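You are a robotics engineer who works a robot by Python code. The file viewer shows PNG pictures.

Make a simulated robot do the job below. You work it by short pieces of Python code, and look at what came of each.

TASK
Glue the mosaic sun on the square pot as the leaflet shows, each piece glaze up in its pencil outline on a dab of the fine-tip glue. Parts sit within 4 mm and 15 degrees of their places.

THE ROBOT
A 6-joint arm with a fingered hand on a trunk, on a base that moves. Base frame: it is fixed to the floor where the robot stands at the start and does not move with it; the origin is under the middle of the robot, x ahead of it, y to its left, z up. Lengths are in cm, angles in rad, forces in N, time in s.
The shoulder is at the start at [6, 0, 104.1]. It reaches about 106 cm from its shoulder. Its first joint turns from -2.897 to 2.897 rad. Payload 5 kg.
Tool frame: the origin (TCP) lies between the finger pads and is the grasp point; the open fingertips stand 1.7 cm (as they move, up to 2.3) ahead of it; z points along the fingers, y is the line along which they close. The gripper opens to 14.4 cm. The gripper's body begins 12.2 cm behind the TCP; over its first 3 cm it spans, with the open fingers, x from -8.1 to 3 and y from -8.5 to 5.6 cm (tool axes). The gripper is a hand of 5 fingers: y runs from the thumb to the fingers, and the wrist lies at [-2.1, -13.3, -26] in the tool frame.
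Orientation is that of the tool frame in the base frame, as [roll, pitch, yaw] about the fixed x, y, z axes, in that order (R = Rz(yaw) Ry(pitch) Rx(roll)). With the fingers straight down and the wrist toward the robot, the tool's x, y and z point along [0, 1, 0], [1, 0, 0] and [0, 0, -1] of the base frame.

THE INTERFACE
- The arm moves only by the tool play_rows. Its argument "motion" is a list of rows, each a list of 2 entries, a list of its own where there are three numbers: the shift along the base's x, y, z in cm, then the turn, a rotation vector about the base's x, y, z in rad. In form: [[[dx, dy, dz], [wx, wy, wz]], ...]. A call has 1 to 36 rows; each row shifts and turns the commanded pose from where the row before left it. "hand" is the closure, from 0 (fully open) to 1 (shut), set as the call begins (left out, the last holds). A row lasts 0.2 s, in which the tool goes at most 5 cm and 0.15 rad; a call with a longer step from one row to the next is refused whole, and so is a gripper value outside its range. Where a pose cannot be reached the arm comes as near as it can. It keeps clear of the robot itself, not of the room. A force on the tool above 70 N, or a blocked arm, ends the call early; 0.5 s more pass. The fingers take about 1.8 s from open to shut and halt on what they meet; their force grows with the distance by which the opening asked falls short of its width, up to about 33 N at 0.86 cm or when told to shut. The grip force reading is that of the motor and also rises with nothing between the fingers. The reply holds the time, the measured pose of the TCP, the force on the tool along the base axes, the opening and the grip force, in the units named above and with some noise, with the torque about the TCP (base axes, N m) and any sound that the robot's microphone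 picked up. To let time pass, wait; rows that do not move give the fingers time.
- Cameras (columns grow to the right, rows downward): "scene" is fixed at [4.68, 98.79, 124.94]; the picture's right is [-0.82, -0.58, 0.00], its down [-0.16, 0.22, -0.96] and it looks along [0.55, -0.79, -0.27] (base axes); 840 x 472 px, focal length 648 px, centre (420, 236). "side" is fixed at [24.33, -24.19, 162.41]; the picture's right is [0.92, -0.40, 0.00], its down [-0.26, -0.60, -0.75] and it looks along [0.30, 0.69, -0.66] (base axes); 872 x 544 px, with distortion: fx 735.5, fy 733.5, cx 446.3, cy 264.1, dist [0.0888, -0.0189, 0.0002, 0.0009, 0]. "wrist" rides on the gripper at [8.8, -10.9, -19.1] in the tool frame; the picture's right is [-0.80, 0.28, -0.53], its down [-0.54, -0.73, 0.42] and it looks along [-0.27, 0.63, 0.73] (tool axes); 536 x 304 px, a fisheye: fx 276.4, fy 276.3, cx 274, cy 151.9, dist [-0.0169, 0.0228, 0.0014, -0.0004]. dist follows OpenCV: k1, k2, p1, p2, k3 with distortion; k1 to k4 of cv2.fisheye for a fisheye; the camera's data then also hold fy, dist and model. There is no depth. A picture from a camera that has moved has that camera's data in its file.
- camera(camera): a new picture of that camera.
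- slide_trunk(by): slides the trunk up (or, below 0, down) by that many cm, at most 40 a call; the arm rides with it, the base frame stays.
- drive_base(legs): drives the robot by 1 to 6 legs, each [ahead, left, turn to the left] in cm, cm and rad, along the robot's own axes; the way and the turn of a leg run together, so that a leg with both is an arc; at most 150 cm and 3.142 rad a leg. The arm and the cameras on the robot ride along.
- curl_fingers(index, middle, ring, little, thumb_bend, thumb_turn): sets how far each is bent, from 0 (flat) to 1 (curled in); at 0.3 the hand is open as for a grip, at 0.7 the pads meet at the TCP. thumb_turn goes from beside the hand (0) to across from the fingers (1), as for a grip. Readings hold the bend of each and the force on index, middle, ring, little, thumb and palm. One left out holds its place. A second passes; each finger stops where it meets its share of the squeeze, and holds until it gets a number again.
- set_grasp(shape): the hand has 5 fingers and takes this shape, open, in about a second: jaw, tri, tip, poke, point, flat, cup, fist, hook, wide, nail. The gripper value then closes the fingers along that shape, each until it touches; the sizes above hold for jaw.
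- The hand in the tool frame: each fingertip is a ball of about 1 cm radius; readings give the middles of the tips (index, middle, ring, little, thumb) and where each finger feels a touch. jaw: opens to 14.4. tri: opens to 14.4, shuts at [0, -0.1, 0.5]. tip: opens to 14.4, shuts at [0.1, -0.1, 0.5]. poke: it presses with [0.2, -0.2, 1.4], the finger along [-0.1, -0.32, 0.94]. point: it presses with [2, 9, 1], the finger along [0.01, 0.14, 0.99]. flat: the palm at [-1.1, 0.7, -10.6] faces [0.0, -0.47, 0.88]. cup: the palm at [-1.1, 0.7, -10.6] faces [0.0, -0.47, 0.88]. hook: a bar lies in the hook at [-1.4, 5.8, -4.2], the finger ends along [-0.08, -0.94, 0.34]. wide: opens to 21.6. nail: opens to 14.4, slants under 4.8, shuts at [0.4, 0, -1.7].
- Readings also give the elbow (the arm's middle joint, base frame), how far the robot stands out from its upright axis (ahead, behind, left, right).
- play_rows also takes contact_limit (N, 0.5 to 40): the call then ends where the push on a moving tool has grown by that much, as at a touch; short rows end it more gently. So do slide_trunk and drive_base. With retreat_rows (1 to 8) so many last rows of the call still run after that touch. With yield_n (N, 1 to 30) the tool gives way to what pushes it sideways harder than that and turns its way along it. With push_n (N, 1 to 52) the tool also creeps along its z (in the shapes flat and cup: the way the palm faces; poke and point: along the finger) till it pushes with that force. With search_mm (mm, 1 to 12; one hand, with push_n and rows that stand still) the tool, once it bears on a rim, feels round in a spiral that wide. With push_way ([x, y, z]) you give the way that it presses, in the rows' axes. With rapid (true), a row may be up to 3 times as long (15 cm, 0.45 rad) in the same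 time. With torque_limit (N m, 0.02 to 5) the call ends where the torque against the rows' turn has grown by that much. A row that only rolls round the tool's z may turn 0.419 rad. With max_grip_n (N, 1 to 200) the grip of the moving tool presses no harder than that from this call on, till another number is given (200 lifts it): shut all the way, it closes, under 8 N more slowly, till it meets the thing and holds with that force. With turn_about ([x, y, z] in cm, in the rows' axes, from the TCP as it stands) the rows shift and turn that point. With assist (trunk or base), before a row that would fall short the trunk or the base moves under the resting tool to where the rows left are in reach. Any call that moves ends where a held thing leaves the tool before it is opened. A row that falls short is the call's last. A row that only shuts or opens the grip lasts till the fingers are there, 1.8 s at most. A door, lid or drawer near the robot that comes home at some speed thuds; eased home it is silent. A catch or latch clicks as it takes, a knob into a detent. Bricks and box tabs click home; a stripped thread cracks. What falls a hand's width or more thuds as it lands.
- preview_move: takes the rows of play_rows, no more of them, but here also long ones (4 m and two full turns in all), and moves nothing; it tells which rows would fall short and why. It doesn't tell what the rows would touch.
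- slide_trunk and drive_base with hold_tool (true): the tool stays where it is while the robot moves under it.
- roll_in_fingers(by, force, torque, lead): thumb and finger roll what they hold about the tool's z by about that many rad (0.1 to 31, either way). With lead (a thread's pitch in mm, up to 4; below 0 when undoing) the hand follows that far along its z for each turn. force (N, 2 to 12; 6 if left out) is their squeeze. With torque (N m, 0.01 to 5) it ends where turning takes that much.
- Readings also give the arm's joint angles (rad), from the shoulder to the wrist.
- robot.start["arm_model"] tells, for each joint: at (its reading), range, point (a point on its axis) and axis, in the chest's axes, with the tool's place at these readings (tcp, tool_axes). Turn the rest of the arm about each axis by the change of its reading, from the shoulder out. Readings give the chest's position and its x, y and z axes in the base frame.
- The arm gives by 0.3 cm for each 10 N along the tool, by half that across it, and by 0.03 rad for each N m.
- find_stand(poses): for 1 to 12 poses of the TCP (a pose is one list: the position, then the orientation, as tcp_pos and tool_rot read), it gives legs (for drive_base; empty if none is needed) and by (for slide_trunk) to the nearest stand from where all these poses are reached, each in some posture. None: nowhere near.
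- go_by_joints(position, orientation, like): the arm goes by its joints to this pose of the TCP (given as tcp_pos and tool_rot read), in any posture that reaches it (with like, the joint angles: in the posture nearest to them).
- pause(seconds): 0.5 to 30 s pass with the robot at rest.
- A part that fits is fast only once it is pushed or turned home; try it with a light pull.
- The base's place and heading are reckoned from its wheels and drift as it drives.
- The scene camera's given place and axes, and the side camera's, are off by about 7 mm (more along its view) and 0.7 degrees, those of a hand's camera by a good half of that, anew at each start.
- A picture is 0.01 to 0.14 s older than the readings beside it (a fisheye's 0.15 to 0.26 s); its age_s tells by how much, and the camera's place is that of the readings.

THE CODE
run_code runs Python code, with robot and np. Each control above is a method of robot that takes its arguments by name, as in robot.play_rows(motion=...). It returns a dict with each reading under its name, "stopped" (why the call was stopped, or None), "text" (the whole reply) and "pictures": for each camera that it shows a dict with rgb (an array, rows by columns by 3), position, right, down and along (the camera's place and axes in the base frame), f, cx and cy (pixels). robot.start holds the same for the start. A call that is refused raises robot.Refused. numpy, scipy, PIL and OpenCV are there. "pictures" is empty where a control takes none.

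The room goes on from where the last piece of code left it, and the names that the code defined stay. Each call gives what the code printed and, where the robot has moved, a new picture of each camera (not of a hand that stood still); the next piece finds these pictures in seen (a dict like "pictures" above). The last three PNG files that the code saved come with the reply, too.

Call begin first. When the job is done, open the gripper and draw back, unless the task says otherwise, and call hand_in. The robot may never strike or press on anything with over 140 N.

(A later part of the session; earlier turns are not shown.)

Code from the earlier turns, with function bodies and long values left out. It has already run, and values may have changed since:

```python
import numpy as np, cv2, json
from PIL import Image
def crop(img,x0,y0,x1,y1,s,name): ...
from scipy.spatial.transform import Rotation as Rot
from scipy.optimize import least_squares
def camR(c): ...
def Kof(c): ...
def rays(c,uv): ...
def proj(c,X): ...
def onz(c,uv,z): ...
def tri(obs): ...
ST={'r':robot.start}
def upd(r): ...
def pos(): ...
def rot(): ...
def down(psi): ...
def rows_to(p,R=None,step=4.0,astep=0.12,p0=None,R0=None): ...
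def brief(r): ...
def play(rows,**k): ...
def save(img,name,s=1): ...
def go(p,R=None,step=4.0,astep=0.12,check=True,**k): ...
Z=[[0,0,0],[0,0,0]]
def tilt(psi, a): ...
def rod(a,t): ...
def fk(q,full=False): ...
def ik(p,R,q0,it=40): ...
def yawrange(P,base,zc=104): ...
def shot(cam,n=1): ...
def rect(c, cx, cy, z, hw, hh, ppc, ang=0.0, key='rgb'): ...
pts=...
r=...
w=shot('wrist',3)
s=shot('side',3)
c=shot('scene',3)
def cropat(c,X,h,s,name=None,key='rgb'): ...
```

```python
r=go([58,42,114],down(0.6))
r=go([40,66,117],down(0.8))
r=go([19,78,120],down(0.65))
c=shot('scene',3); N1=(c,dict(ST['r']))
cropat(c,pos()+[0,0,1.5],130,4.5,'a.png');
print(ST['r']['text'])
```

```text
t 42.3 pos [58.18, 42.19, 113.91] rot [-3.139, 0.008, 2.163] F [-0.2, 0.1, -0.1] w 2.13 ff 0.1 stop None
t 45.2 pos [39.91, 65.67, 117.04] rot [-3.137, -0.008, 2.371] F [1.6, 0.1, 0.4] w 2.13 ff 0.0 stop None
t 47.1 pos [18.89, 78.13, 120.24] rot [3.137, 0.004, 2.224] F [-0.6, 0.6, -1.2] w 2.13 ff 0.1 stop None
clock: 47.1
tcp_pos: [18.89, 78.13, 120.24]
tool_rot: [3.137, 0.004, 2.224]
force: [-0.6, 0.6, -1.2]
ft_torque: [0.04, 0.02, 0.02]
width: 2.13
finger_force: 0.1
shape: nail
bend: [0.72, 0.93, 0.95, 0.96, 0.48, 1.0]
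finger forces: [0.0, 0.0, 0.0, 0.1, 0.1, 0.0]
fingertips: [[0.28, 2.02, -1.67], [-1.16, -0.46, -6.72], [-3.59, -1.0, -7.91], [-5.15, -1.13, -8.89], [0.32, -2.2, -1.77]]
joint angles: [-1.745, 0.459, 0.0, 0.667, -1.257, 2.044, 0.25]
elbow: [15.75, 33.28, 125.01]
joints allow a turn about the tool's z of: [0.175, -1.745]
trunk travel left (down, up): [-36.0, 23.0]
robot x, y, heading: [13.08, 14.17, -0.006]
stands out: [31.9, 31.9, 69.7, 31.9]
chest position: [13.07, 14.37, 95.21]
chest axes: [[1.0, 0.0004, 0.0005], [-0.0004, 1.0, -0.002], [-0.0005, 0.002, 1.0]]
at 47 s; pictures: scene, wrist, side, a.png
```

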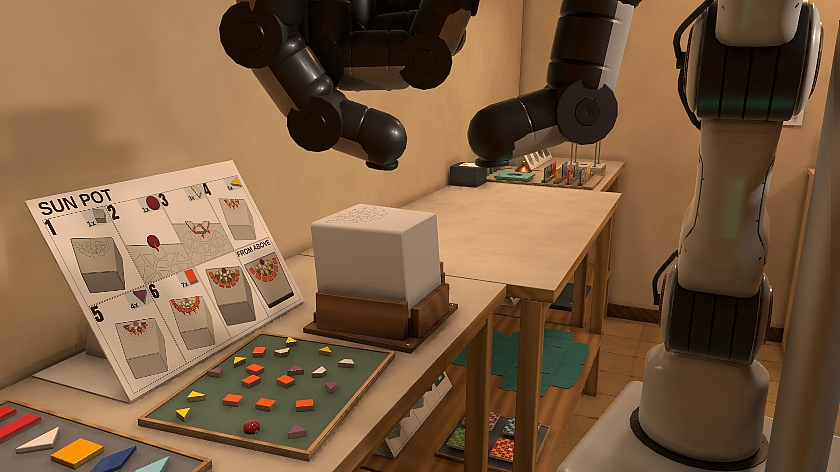

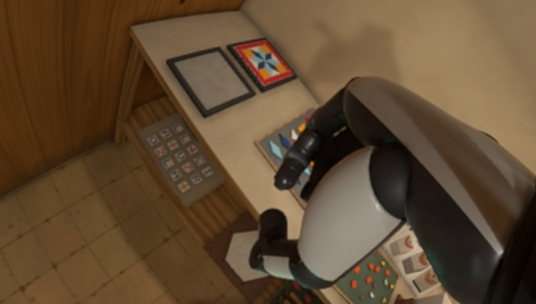

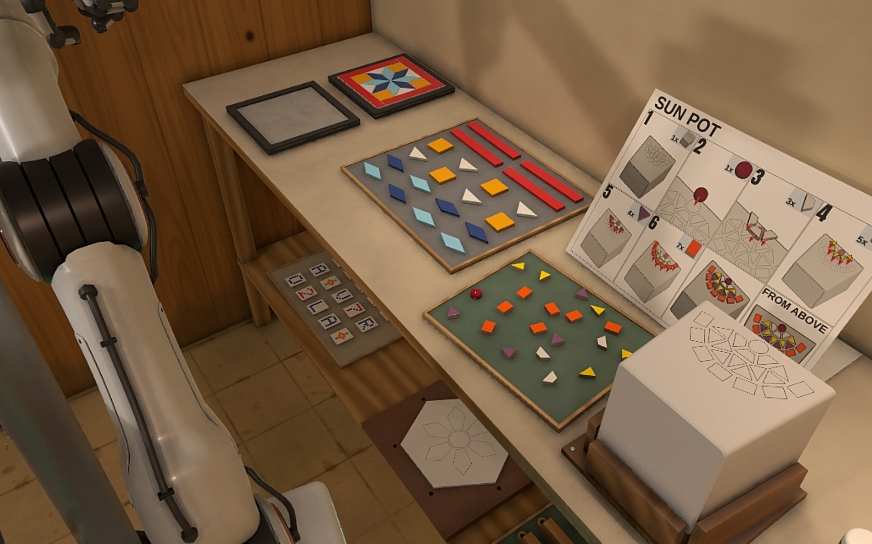

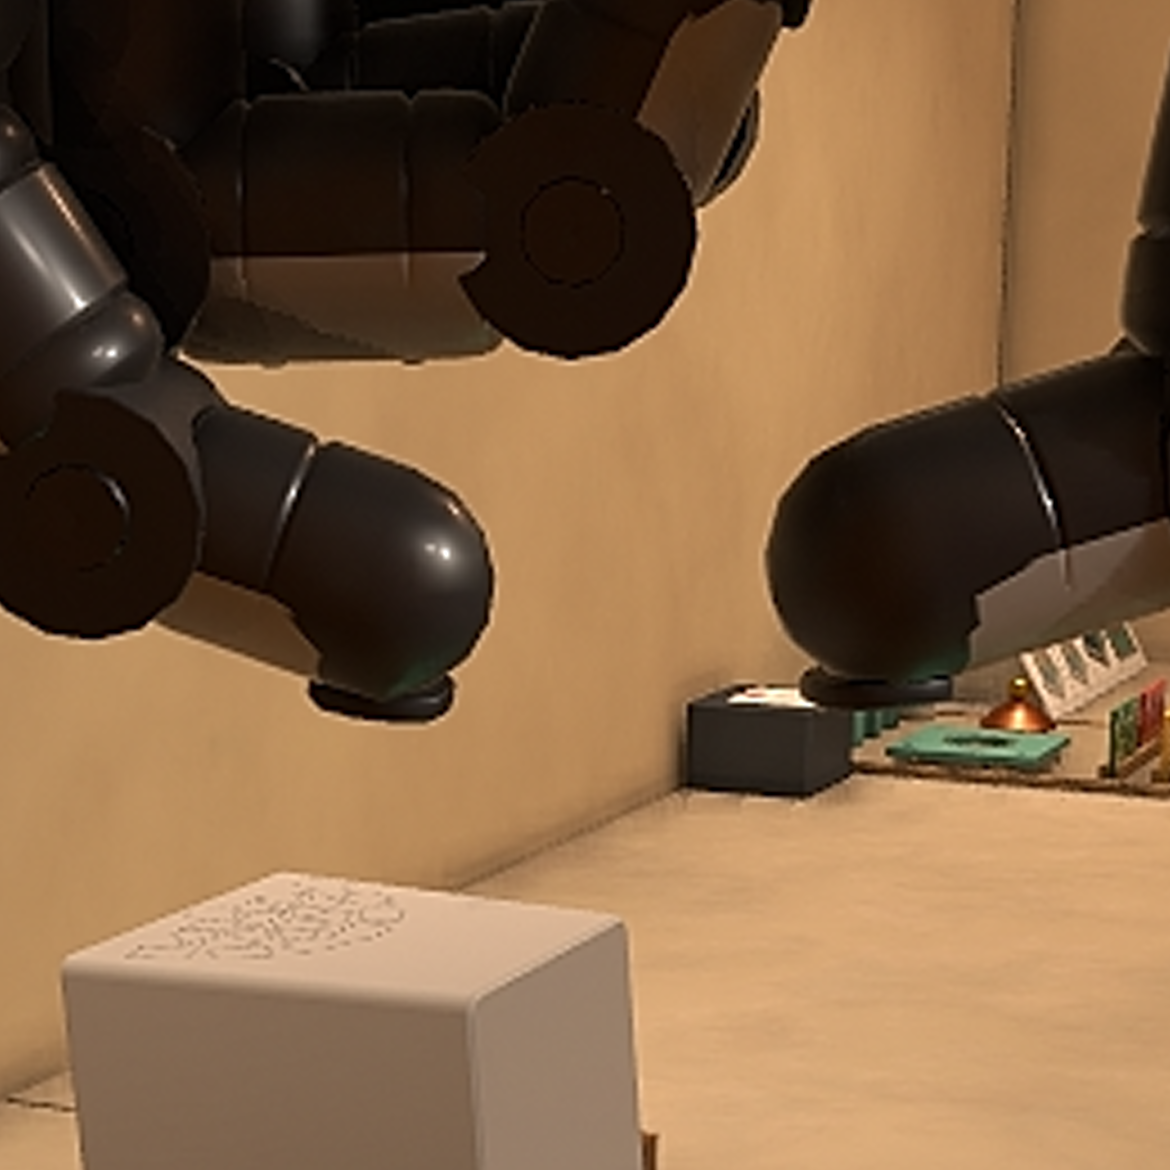

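```python
Rn=down(0.65)*Rot.from_rotvec([0,0.9,0])
r=go([18,80,123],Rn)
c=shot('scene',3); N2=(c,dict(ST['r']))
X=pos()+rot().apply([0.3,0,-1])
im=cropat(c,X,110,5)
im=(255*(im/255.)**0.55).astype(np.uint8); save(im,'a.png')
```

```text
t 49.2 pos [18.11, 80.03, 122.81] rot [3.133, -0.901, 2.232] F [0.5, 0.3, -0.4] w 2.13 ff 0.0 stop None
at 49 s; pictures: scene, wrist, side, a.png
```

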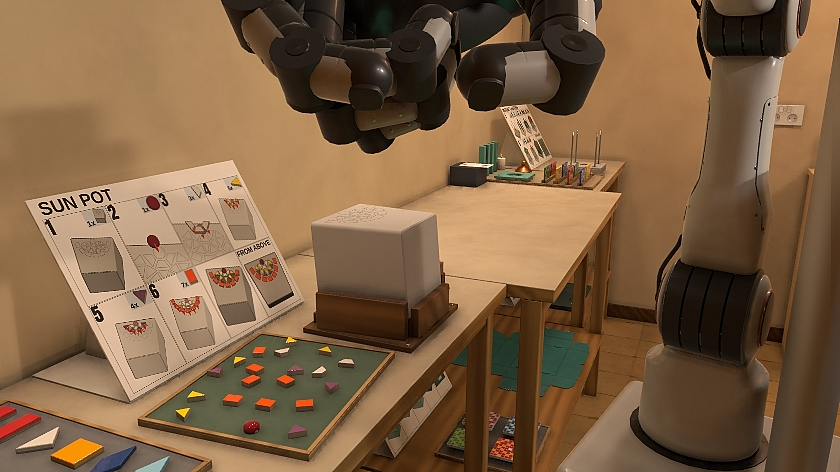

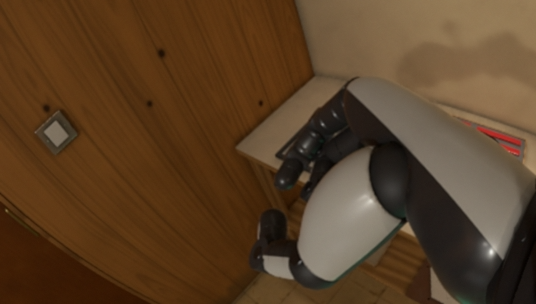

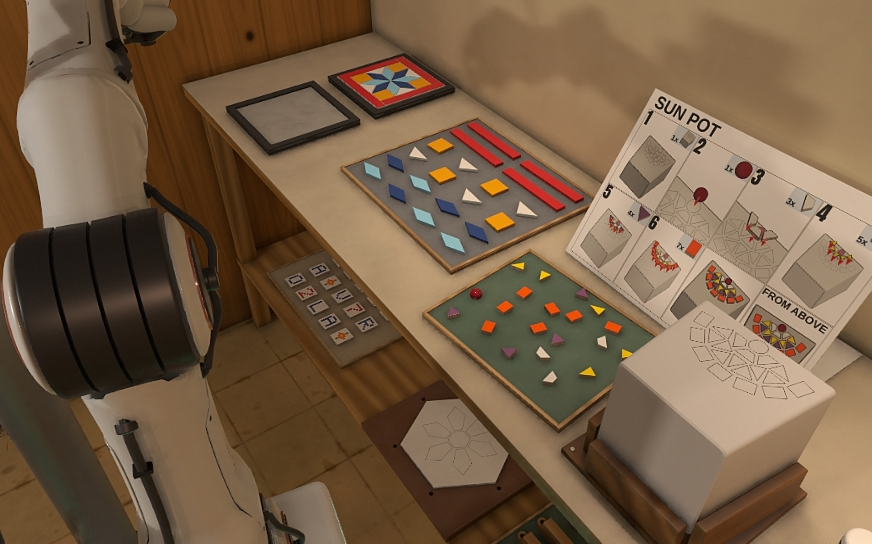

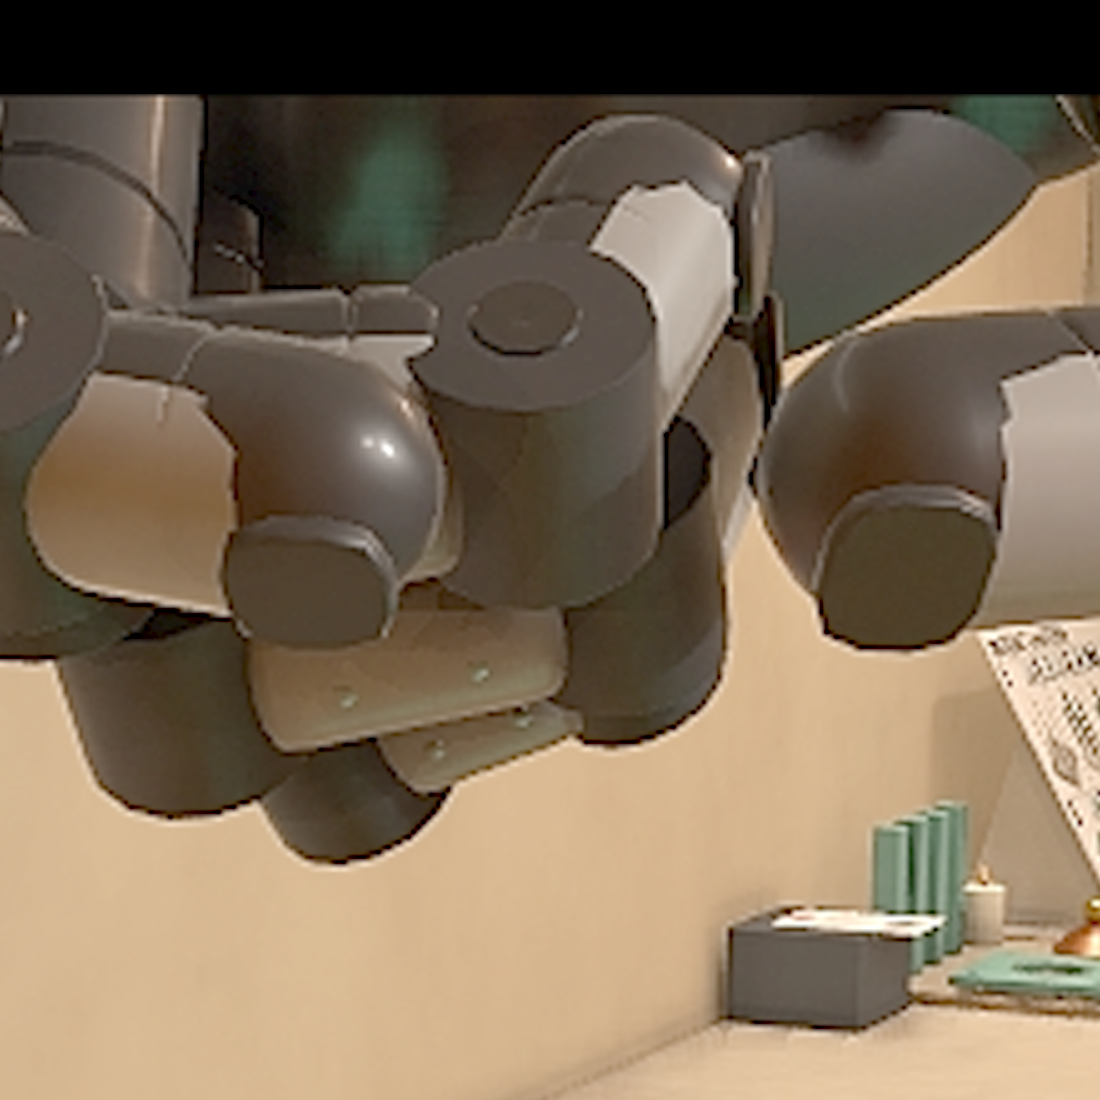

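```python
S2=shot('side',1)
r=go([24,74,118],down(0.65))
S3=shot('side',6); C3=shot('scene',6)
r=go([45,60,110],down(0.7))
VIEWS=[]
def view(p,R,n=2,**k):
    r=go(p,R,**k)
    if r is None: return None
    r=upd(robot.pause(seconds=0.5))
    w=shot('wrist',n); w['tcp']=pos(); w['R']=rot(); w['q']=r['joint angles']; VIEWS.append(w); return w
L=[([60,42,98],0.3),([62,40,90],0.2),([62,46,92],1.0),([62,48,96],1.8),([62,40,102],0.5),([62,44,95],-0.5),([64,48,96],-1.2),([66,38,103],-0.4)]
for p,a in L: view(p,down(a))
def sheet(ims,nc,name,s=1):
    h,w=ims[0].shape[:2]; nr=(len(ims)+nc-1)//nc; o=np.zeros((nr*h,nc*w,3),np.uint8)
    for i,m in enumerate(ims): o[i//nc*h:i//nc*h+h,i%nc*w:i%nc*w+w]=m
    save(o,name,s)
sheet([v['rgb'] for v in VIEWS],3,'a.png')
```

```text
t 51.2 pos [23.94, 73.9, 118.0] rot [3.14, -0.009, 2.211] F [0.2, 1.0, 0.6] w 2.13 ff 0.0 stop None
t 53.0 pos [45.12, 60.21, 109.93] rot [-3.135, 0.002, 2.275] F [0.0, -0.3, 0.0] w 2.13 ff 0.1 stop None
t 55.1 pos [60.13, 41.79, 98.12] rot [3.134, 0.004, 1.869] F [-0.3, 0.0, 0.1] w 2.13 ff 0.1 stop None
t 56.7 pos [62.0, 40.17, 89.88] rot [-3.138, -0.005, 1.774] F [-0.2, 1.1, -0.3] w 2.13 ff 0.1 stop None
t 59.8 pos [61.91, 45.86, 92.11] rot [3.139, 0.006, 2.569] F [-0.1, -0.7, 0.6] w 2.13 ff 0.0 stop None
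t 62.1 pos [62.09, 47.94, 95.99] rot [3.137, -0.002, -2.911] F [0.4, 0.0, -0.4] w 2.13 ff 0.0 stop None
t 65.2 pos [61.82, 40.06, 102.06] rot [-3.141, 0.0, 2.068] F [0.4, -0.1, 1.0] w 2.13 ff 0.1 stop None
t 67.9 pos [61.8, 43.95, 94.82] rot [3.142, 0.001, 1.065] F [-0.4, -0.4, -0.6] w 2.13 ff 0.0 stop None
t 69.9 pos [64.0, 48.22, 95.98] rot [-3.142, -0.011, 0.367] F [-1.0, -0.5, -0.5] w 2.13 ff 0.1 stop None
t 72.2 pos [66.0, 37.8, 103.19] rot [-3.137, 0.001, 1.176] F [-0.2, 0.9, 0.0] w 2.13 ff 0.1 stop None
at 73 s; pictures: scene, wrist, side, a.png
```

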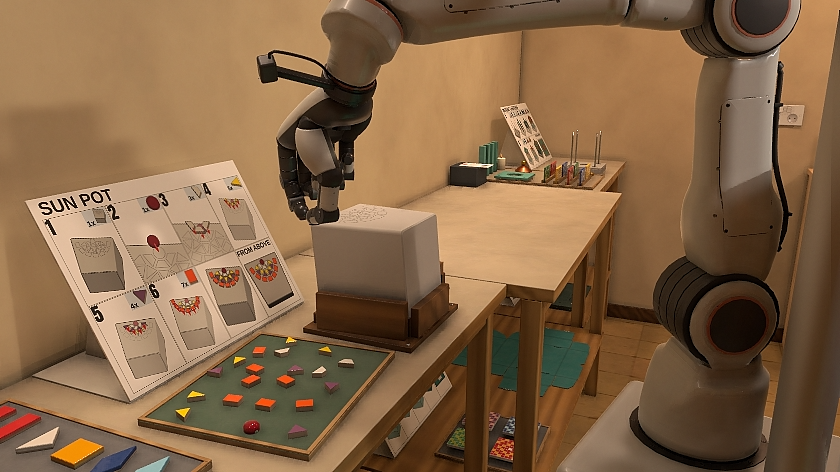

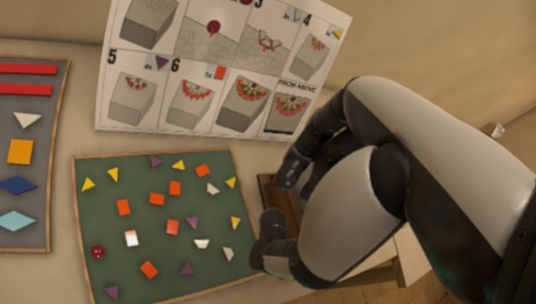

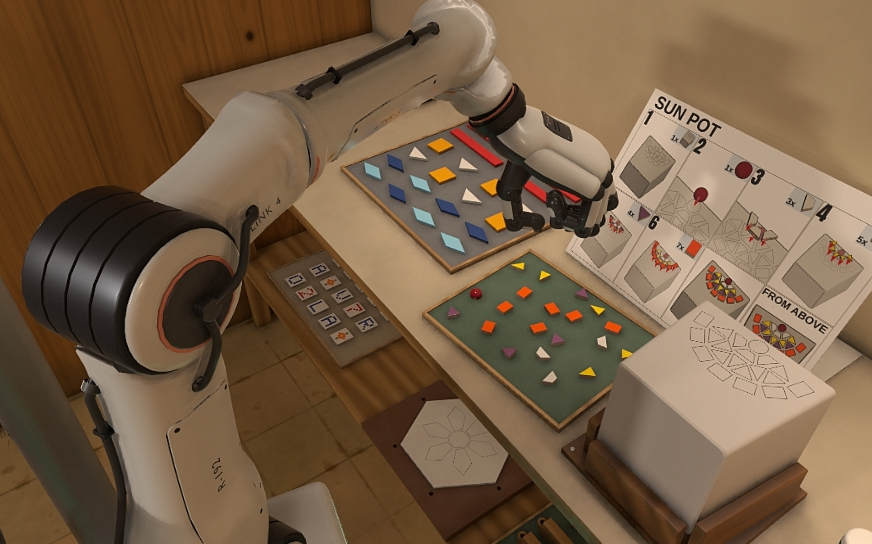

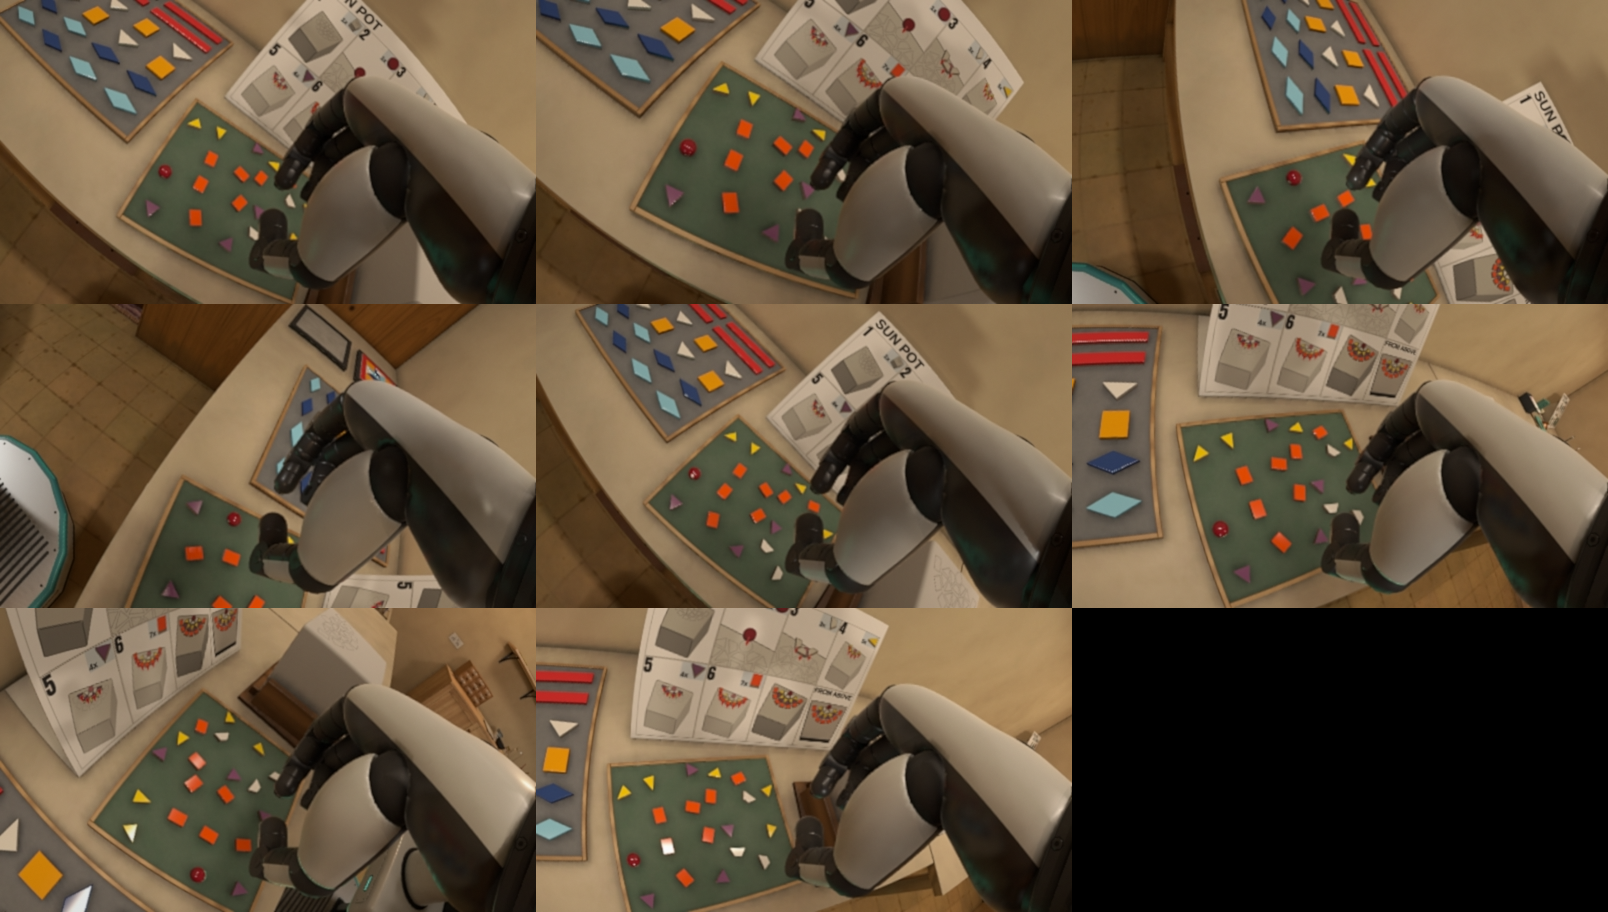

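```python
n0=len(VIEWS)
def side_off(a,dx,dy,z):
    x=np.array([-np.sin(a),np.cos(a)]);y=np.array([np.cos(a),np.sin(a)])
    p=np.array([77.5,14.5])-dx*x-dy*y
    return [p[0],p[1],z]
r=go([70,28,104],down(-0.8))
for a,dx,dy,z in [(-1.6,5,3,102),(-0.9,6,3,101.5),(-0.3,6,3,101.5),(0.3,7,3,101.5),(0.9,7,3,102),(1.5,6,3,102),(0.6,8,6,108),(0.2,10,8,106)]:
    view(side_off(a,dx,dy,z),down(a),n=3)
sheet([v['rgb'] for v in VIEWS[n0:]],3,'a.png')
```

```text
t 74.0 pos [69.9, 28.16, 104.07] rot [-3.14, 0.001, 0.764] F [-0.7, 0.2, -0.3] w 2.13 ff 0.1 stop None
t 76.0 pos [72.76, 17.56, 101.88] rot [-3.137, -0.001, -0.018] F [0.2, -0.2, -0.1] w 2.13 ff 0.0 stop None
t 78.1 pos [71.0, 13.01, 101.44] rot [3.136, -0.001, 0.664] F [-0.8, 0.2, 0.8] w 2.13 ff 0.0 stop None
t 80.8 pos [72.77, 9.72, 101.62] rot [-3.139, 0.001, 1.274] F [0.2, 0.0, 0.3] w 2.13 ff 0.1 stop None
t 82.9 pos [76.56, 6.97, 101.53] rot [3.139, 0.002, 1.875] F [0.6, -0.6, 0.1] w 2.13 ff 0.0 stop None
t 84.9 pos [81.11, 7.83, 101.91] rot [3.141, -0.005, 2.471] F [-0.1, -0.3, 0.4] w 2.13 ff 0.0 stop None
t 87.0 pos [83.5, 10.97, 102.13] rot [3.139, 0.007, 3.074] F [-0.2, 0.4, 0.5] w 2.13 ff 0.1 stop None
t 89.5 pos [77.06, 4.61, 107.95] rot [-3.139, -0.001, 2.17] F [0.2, -0.9, 0.7] w 2.13 ff 0.0 stop None
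t 91.2 pos [71.55, 3.25, 106.13] rot [3.14, -0.006, 1.769] F [-0.2, -0.5, 0.5] w 2.13 ff 0.1 stop None
at 92 s; pictures: scene, wrist, side, a.png
```

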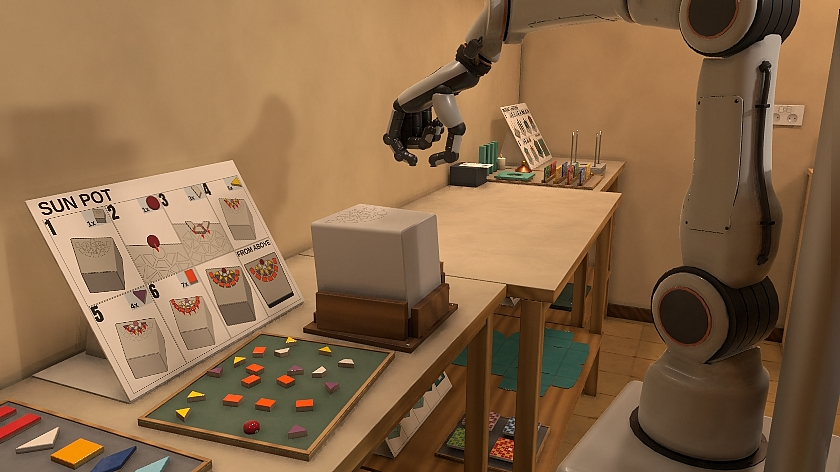

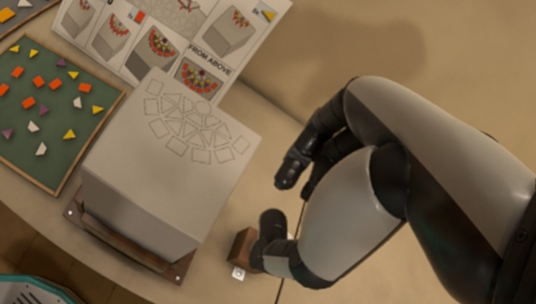

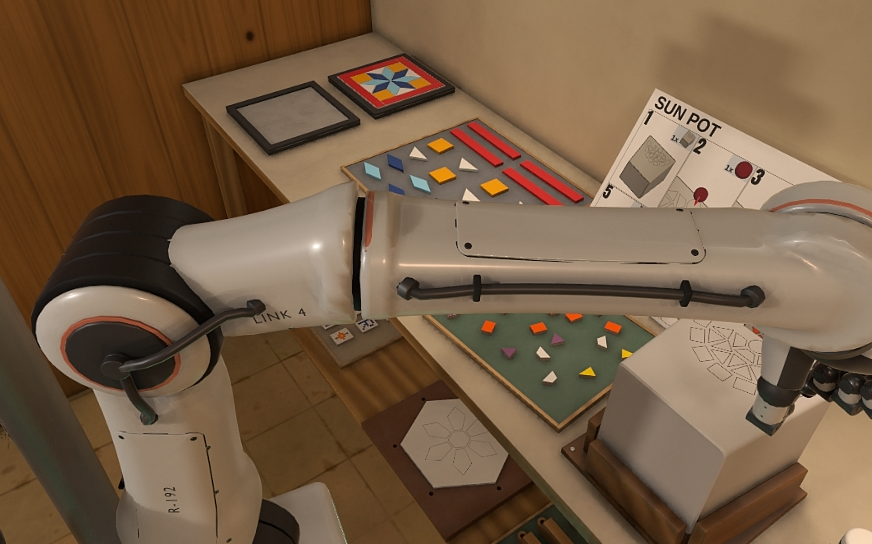

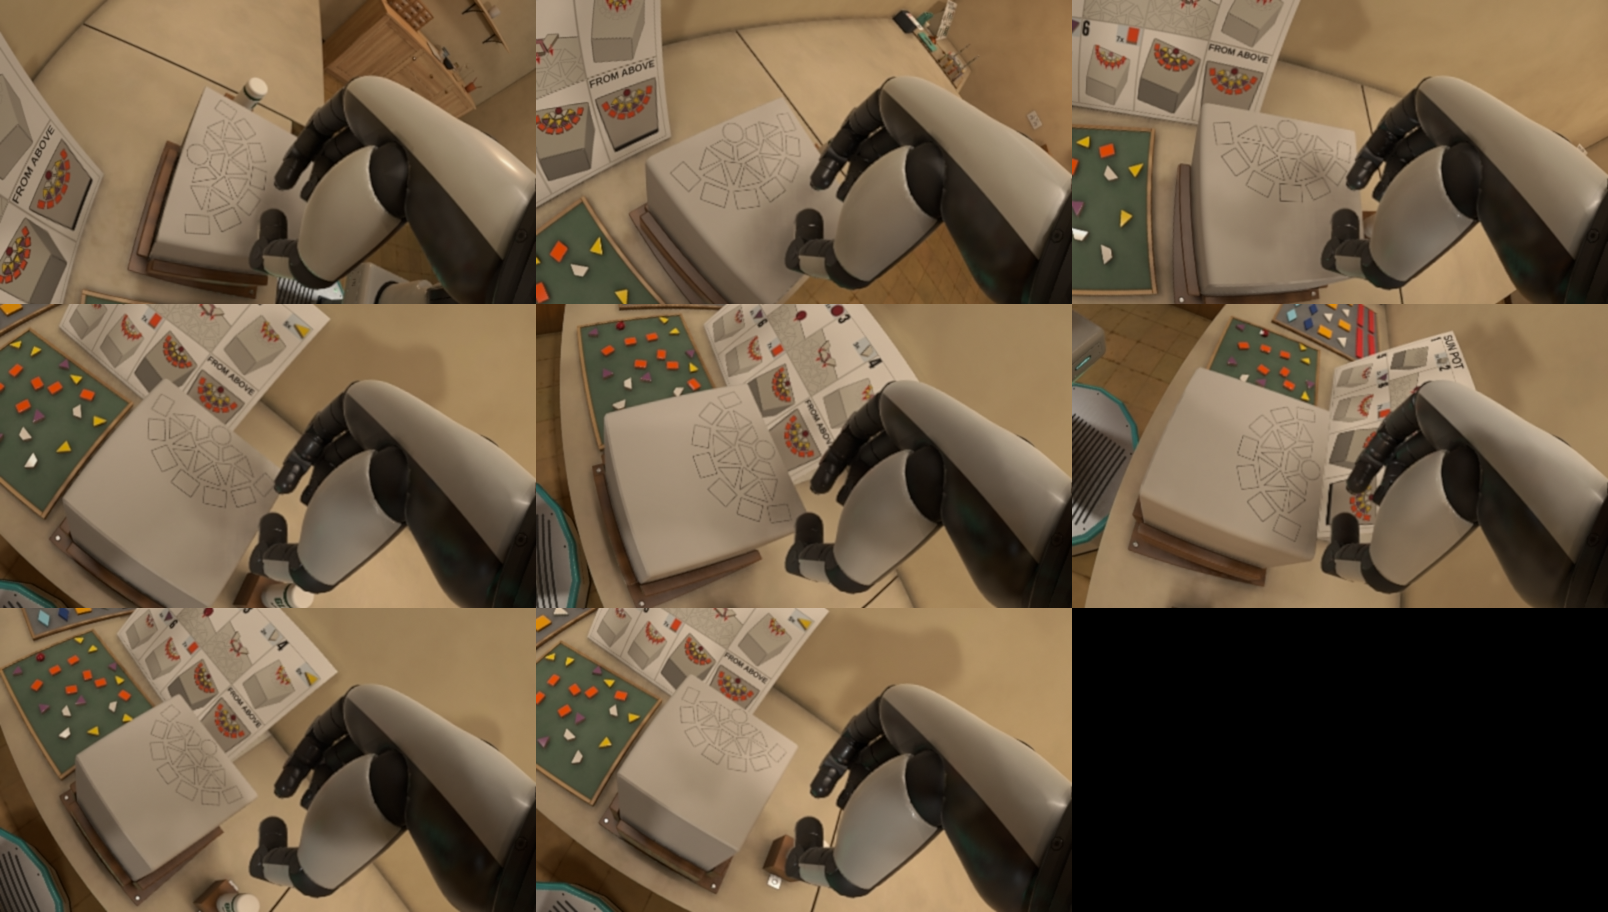

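```python
from scipy import ndimage as ndi
from scipy.optimize import minimize
def unrect(uv,cx,cy,z,hw,hh,ppc,ang):
    uv=np.asarray(uv,float).reshape(-1,2);U=uv[:,0]/ppc-hw;V=uv[:,1]/ppc-hh
    f=np.array([np.cos(ang),np.sin(ang)]); rt=np.array([np.sin(ang),-np.cos(ang)])
    return np.c_[cx+U*rt[0]-V*f[0],cy+U*rt[1]-V*f[1],np.full(len(U),z)]
# pattern: local frame: origin at the red centre, +x toward the fan's middle, +y to the left of it
def r2(a): return np.array([[np.cos(a),-np.sin(a)],[np.sin(a),np.cos(a)]])
G0=dict(rr=1.1,w0=1.38,w1=2.66,wa=0.55,wb=1.3,y0=3.2,y1=5.4,yb=0.95,p0=3.6,p1=5.45,pb=1.13,o0=5.9,o1=7.55,ob=1.12,dO=np.pi/7,dY=np.pi/5,dW=np.pi/3)
def polys(G):
    out={}
    t=np.linspace(0,2*np.pi,24,endpoint=False); out['R0']=G['rr']*np.c_[np.cos(t),np.sin(t)]
    for i in range(3): out['W%d'%i]=np.array([[G['w0'],-G['wa']],[G['w1'],-G['wb']],[G['w1'],G['wb']],[G['w0'],G['wa']]])@r2((i-1)*G['dW']).T
    for i in range(5): out['Y%d'%i]=np.array([[G['y0'],-G['yb']],[G['y1'],0],[G['y0'],G['yb']]])@r2((i-2)*G['dY']).T
    for i in range(4): out['P%d'%i]=np.array([[G['p0'],0],[G['p1'],-G['pb']],[G['p1'],G['pb']]])@r2((i-1.5)*G['dY']).T
    for i in range(7): out['O%d'%i]=np.array([[G['o0'],-G['ob']],[G['o1'],-G['ob']],[G['o1'],G['ob']],[G['o0'],G['ob']]])@r2((i-3)*G['dO']).T
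    return out
def edgepts(pl,n=10):
    o=[]
    for k,p in pl.items():
        m=2 if k=='R0' else n
        t=(np.arange(m)+0.5)/m
        for a,b in zip(p,np.roll(p,-1,0)): o.append(a+(b-a)*t[:,None])
    return np.vstack(o)
def pat3(xy,T):  # T=(x,y,z,yaw,tx,ty)
    xy=np.asarray(xy,float).reshape(-1,2);R=Rot.from_euler('z',T[3])*Rot.from_rotvec([T[4],T[5],0])
    return R.apply(np.c_[xy,np.zeros(len(xy))])+np.array(T[:3])
def dark(c):
    g=c.get('fl',c['rgb']).astype(np.float32).mean(2)
    bg=cv2.morphologyEx(cv2.GaussianBlur(g,(0,0),0.6),cv2.MORPH_CLOSE,np.ones((7,7),np.uint8))
    D=np.clip((bg-g)/np.maximum(bg,1),-0.05,0.35); D[cv2.erode(g,np.ones((5,5),np.uint8))<55]=0
    return D
def samp(D,uv): return ndi.map_coordinates(D,[uv[:,1],uv[:,0]],order=1,mode='nearest')
c0=unrect([(637,133)],77,14.5,97.9,9.5,6.5,70,0.23)[0]
T0=np.array([c0[0],c0[1],97.9,np.pi+0.23-0.03,0,0])
def fitview(c,T,G,sel=None,wide=14):
    pl=polys(G)
    if sel is not None: pl={k:pl[k] for k in sel}
    E=edgepts(pl);uv0=proj(c,pat3(E,T));m=uv0.mean(0);sc=uv0.std()*0+50.
    D=dark(c);D1=ndi.gaussian_filter(D,1.0);D2=ndi.gaussian_filter(D,0.5)
    best=max(((samp(D1,uv0+[dx,dy]).mean(),dx,dy) for dx in range(-wide,wide+1) for dy in range(-wide,wide+1)))
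    def warp(uv,x):
        q=(uv-m)/sc; return uv+x[:2]+q@x[2:6].reshape(2,2)+q*(q@x[6:8])[:,None]
    x=np.zeros(8);x[:2]=best[1:]
    for DD in (D1,D2):
        x=minimize(lambda x:-100*samp(DD,warp(uv0,x)).mean()+0.02*(x[6:]**2).sum(),x,method='Powell',options=dict(xtol=1e-2,ftol=1e-5)).x
    return (lambda xy:warp(proj(c,pat3(xy,T)),x)),x,samp(D2,warp(uv0,x)).mean()
PV=[S3]+VIEWS[8:]
FW=[]
for c in PV:
    f,x,s=fitview(c,T0,G0);FW.append(f);print(x,s)
Ds=[ndi.gaussian_filter(dark(c),0.5) for c in PV]
ks=list(G0)
def cost(v):
    E=edgepts(polys(dict(zip(ks,v))));return -100*sum(samp(D,f(E)).mean() for D,f in zip(Ds,FW))
v=minimize(cost,[G0[k] for k in ks],method='Nelder-Mead',options=dict(maxiter=3000,initial_simplex=np.array([G0[k] for k in ks])+np.r_[np.zeros((1,17)),np.diag([0.04]*14+[0.005]*3)])).x
G1=dict(zip(ks,v));print({k:round(a,3) for k,a in G1.items()})
def draw(c,pls,u,v,h,s,col=(0,255,0)):
    M=np.array([[s,0,h*s-u*s],[0,s,h*s-v*s]])
    im=cv2.warpAffine(c['rgb'],M,(int(2*h*s),int(2*h*s)),flags=cv2.INTER_CUBIC)
    for p in pls: cv2.polylines(im,[((p*s+M[:,2])*16).astype(np.int32)],True,col,1,cv2.LINE_AA,4)
    return im
sheet([draw(c,[f(p) for p in polys(G1).values()],*f([[3.5,0]])[0],75,3.4) for c,f in zip(PV,FW)],3,'a.png')
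```

```text
[-0.071  0.254 -0.14  -0.161  0.088  0.128  0.155 -0.4  ] 0.15291394
[-0.561 -7.668  0.213 10.279 -0.305  0.748  1.066  0.372] 0.044638176
[16.324  1.304 -1.571 -0.573  1.893 -0.217 -0.427 -0.144] 0.104427904
[10.413  6.033 -0.655 -0.928  1.593  0.735 -0.277 -0.395] 0.1037624
[ 2.222  6.26   0.744 -0.889  0.878  1.628 -0.065 -0.226] 0.105161384
[-6.305  1.642  1.539 -0.284 -0.281  1.345  0.154 -0.055] 0.10599131
[-8.338 -5.244  1.384  0.274 -0.578  0.514  0.293  0.157] 0.10134907
[-2.067  4.027  0.66  -0.527  0.331  1.087  0.089 -0.242] 0.080120906
[ 1.116  4.356  0.712 -0.591  0.698  1.241 -0.267  0.099] 0.07469582
{'rr': np.float64(1.065), 'w0': np.float64(1.366), 'w1': np.float64(2.63), 'wa': np.float64(0.54), 'wb': np.float64(1.243), 'y0': np.float64(3.212), 'y1': np.float64(5.387), 'yb': np.float64(0.88), 'p0': np.float64(3.62), 'p1': np.float64(5.457), 'pb': np.float64(1.195), 'o0': np.float64(5.927), 'o1': np.float64(7.551), 'ob': np.float64(1.099), 'dO': np.float64(0.447), 'dY': np.float64(0.631), 'dW': np.float64(1.053)}
at 92 s; pictures: a.png
```

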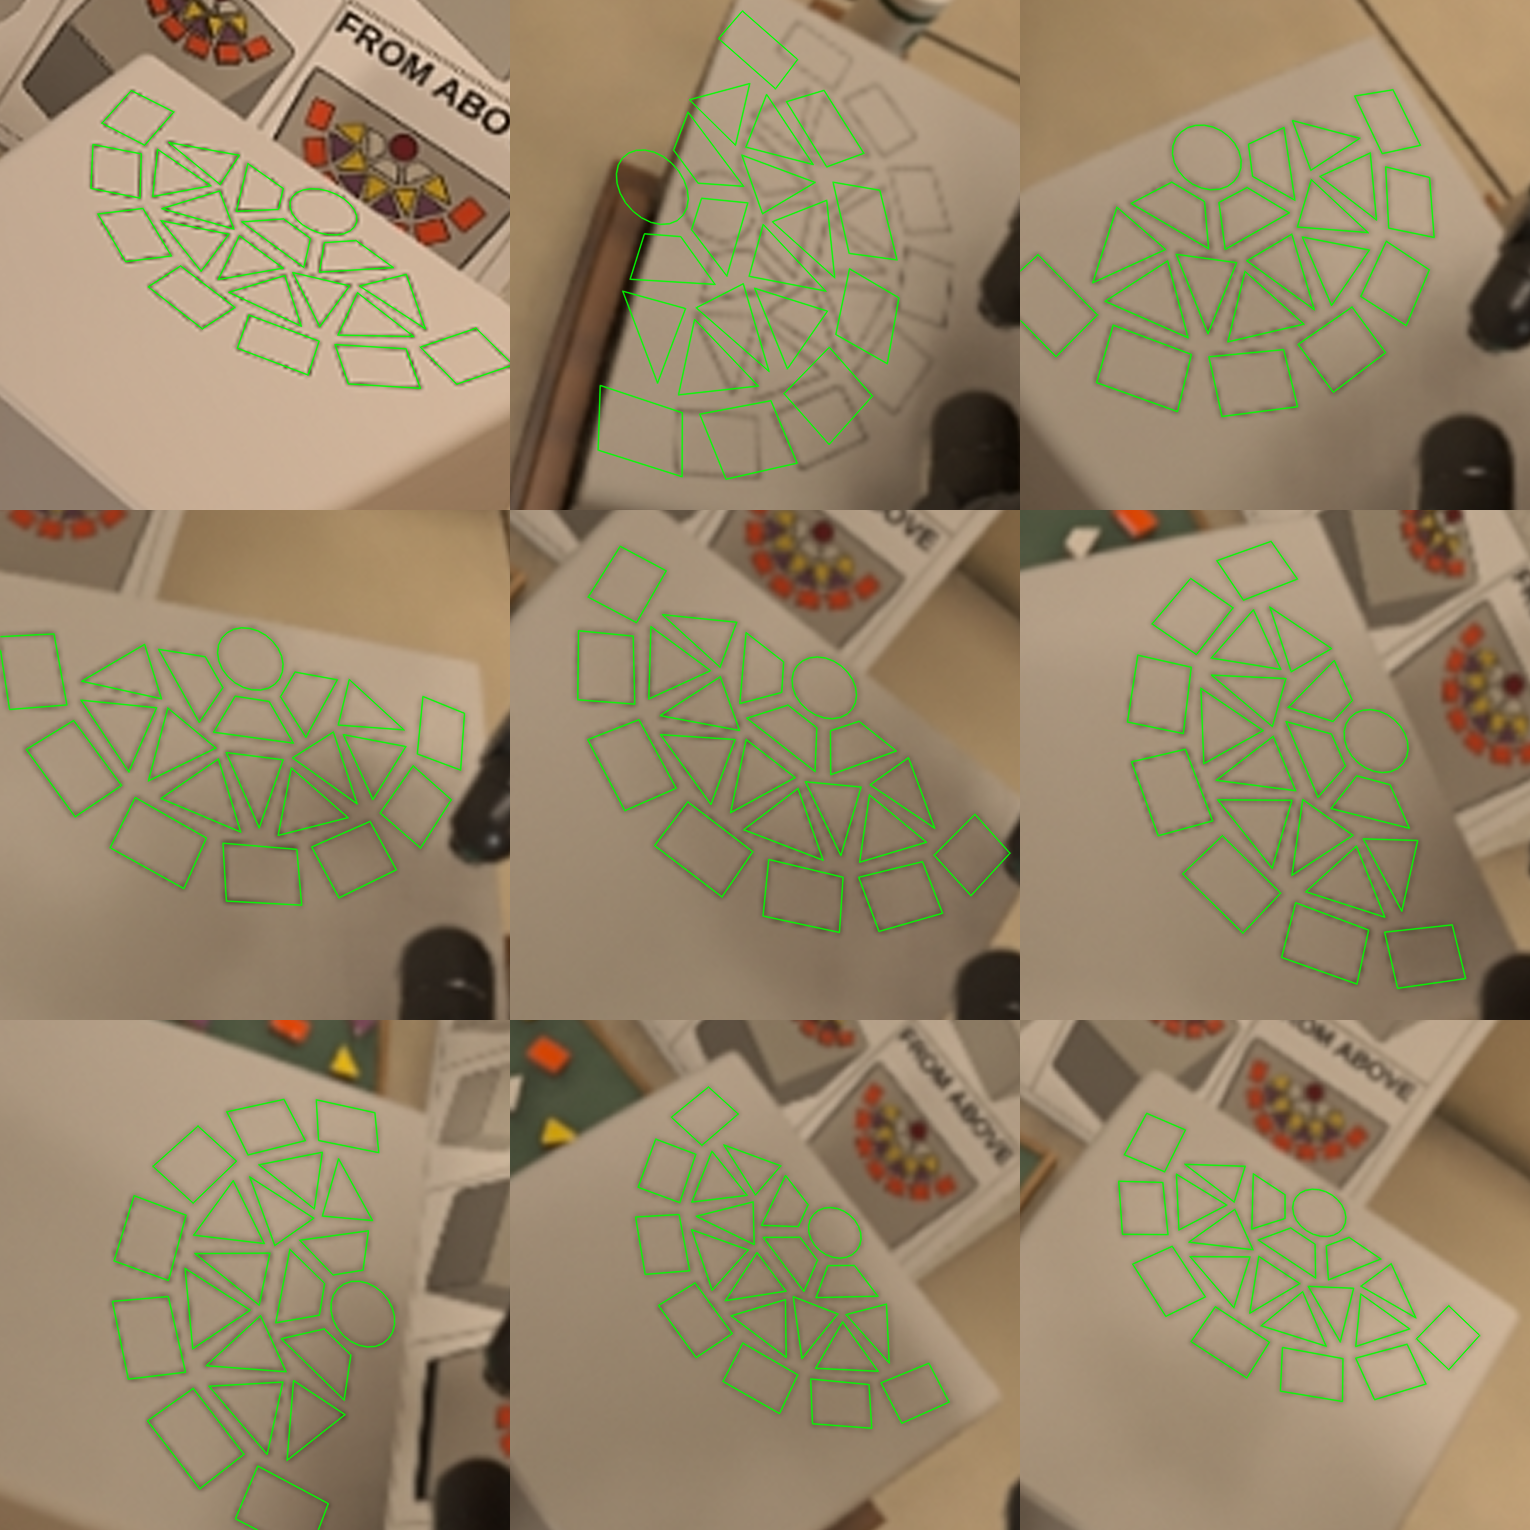

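```python
def corr(c,x):
    R=camR(c);d=dict(c);R2=R@Rot.from_rotvec(x[3:6]).as_matrix()
    d['position']=np.array(c['position'])+R@x[:3];d['right'],d['down'],d['along']=R2.T
    return d
G1.update(dO=np.pi/7,dY=np.pi/5,dW=np.pi/3)
KP=np.array([[0.5,0],[1.5,-6],[1.5,6],[6,-3],[6,3],[3.5,0]])
OBS=[]
for i,c in enumerate(PV):
    f,x,s=fitview(c,T0,G1,wide=20);OBS.append(f(KP));print(i,x,round(s,3))
def res(v):
    xw,xs,T,sc=v[:6],v[6:12],v[12:18],v[18]
    X=pat3(KP*sc,T);o=[]
    for i,c in enumerate(PV): o.append((proj(corr(c,xs if i==0 else xw),X)-OBS[i]).ravel())
    o.append(xw[:3]/0.4*0.3);o.append(xw[3:]/0.008*0.3);o.append(xs[:3]/1.0*0.3);o.append(xs[3:]/0.015*0.3)
    return np.concatenate(o)
so=least_squares(res,np.r_[np.zeros(12),T0,1],loss='soft_l1');v=so.x
print(v[:6],v[6:12],v[12:]);print(res(v)[:-12].reshape(len(PV),-1,2).mean(1).T, res(v)[:-12].reshape(len(PV),-1).std(1))
XW,XS,TP=v[:6],v[6:12],v[12:18]
```

```text
0 [-0.077  0.271 -0.047 -0.208 -0.013  0.135  0.279 -0.546] 0.159
1 [18.622 -8.184 -2.535  0.175  1.71  -1.834 -0.656  0.095] 0.104
2 [16.32   1.314 -1.519 -0.543  1.904 -0.19  -0.523 -0.279] 0.107
3 [10.379  6.025 -0.654 -0.982  1.56   0.788 -0.276 -0.502] 0.107
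4 [ 2.231  6.259  0.815 -0.956  0.824  1.716  0.008 -0.319] 0.108
5 [-6.292  1.667  1.572 -0.399 -0.268  1.365  0.3   -0.107] 0.109
6 [-8.353 -5.236  1.414  0.241 -0.526  0.556  0.419  0.21 ] 0.105
7 [-2.057  4.019  0.639 -0.526  0.29   1.1    0.169 -0.253] 0.082
8 [ 1.083  4.351  0.613 -0.728  0.765  1.36  -0.058 -0.089] 0.076
[ 0.479 -0.175 -0.774 -0.008 -0.     0.029] [-0.244 -0.377  0.545  0.007  0.009  0.019] [80.159 14.993 99.788  3.321 -0.009  0.001  0.969]
[[ 0.001 -0.486  0.414  0.232 -0.247  0.899 -0.605 -0.153  0.052]
 [-0.     0.456 -0.07   0.111 -0.193  0.117 -0.208 -0.121 -0.022]] [0.086 0.54  0.313 0.202 0.121 0.42  0.283 0.134 0.12 ]
at 92 s; pictures: none, as the robot has not moved
```

```python
n1=len(VIEWS)
def tl(a,ax,ay): return down(a)*Rot.from_rotvec([ax,ay,0])
view([73,6,106],tl(0.2,-0.4,0),n=2)
view([70,8,106],tl(0.2,0.35,0),n=2)
view([73,11,106],tl(0.2,0,0.4),n=2)
view([73,6,106],tl(0.2,0,-0.4),n=2)
r=go([66,30,106],down(0.2))
view([64,38,95],tl(0.1,-0.4,0),n=2)
view([64,40,95],tl(0.1,0,0.35),n=2)
view([66,40,90],tl(-0.3,0,0),n=2)
sheet([v['rgb'] for v in VIEWS[n1:]],3,'a.png')
```

```text
t 92.8 pos [72.99, 5.91, 105.85] rot [2.743, 0.0, 1.771] F [0.7, 0.6, 0.4] w 2.13 ff 0.0 stop None
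t 95.1 pos [70.04, 7.98, 106.11] rot [-2.801, 0.009, 1.766] F [-0.1, -0.2, -0.1] w 2.13 ff 0.0 stop None
t 97.0 pos [73.04, 10.91, 105.95] rot [-3.141, -0.4, 1.776] F [-0.1, 0.5, 0.1] w 2.13 ff 0.1 stop None
t 99.4 pos [72.96, 5.98, 106.01] rot [3.138, 0.398, 1.774] F [-0.2, -0.6, 0.0] w 2.13 ff 0.0 stop None
t 101.8 pos [65.71, 30.04, 105.91] rot [-3.137, 0.005, 1.765] F [0.4, -1.1, -0.2] w 2.13 ff 0.1 stop None
t 103.2 pos [64.18, 37.88, 94.88] rot [2.739, -0.001, 1.673] F [-0.8, -0.6, -0.9] w 2.14 ff 0.0 stop None
t 105.1 pos [63.99, 40.14, 95.18] rot [3.138, -0.345, 1.669] F [0.2, -0.2, -0.5] w 2.14 ff 0.1 stop None
t 107.1 pos [66.1, 40.15, 90.0] rot [3.14, -0.006, 1.27] F [0.0, -0.7, -0.5] w 2.14 ff 0.0 stop None
at 108 s; pictures: scene, wrist, side, a.png
```

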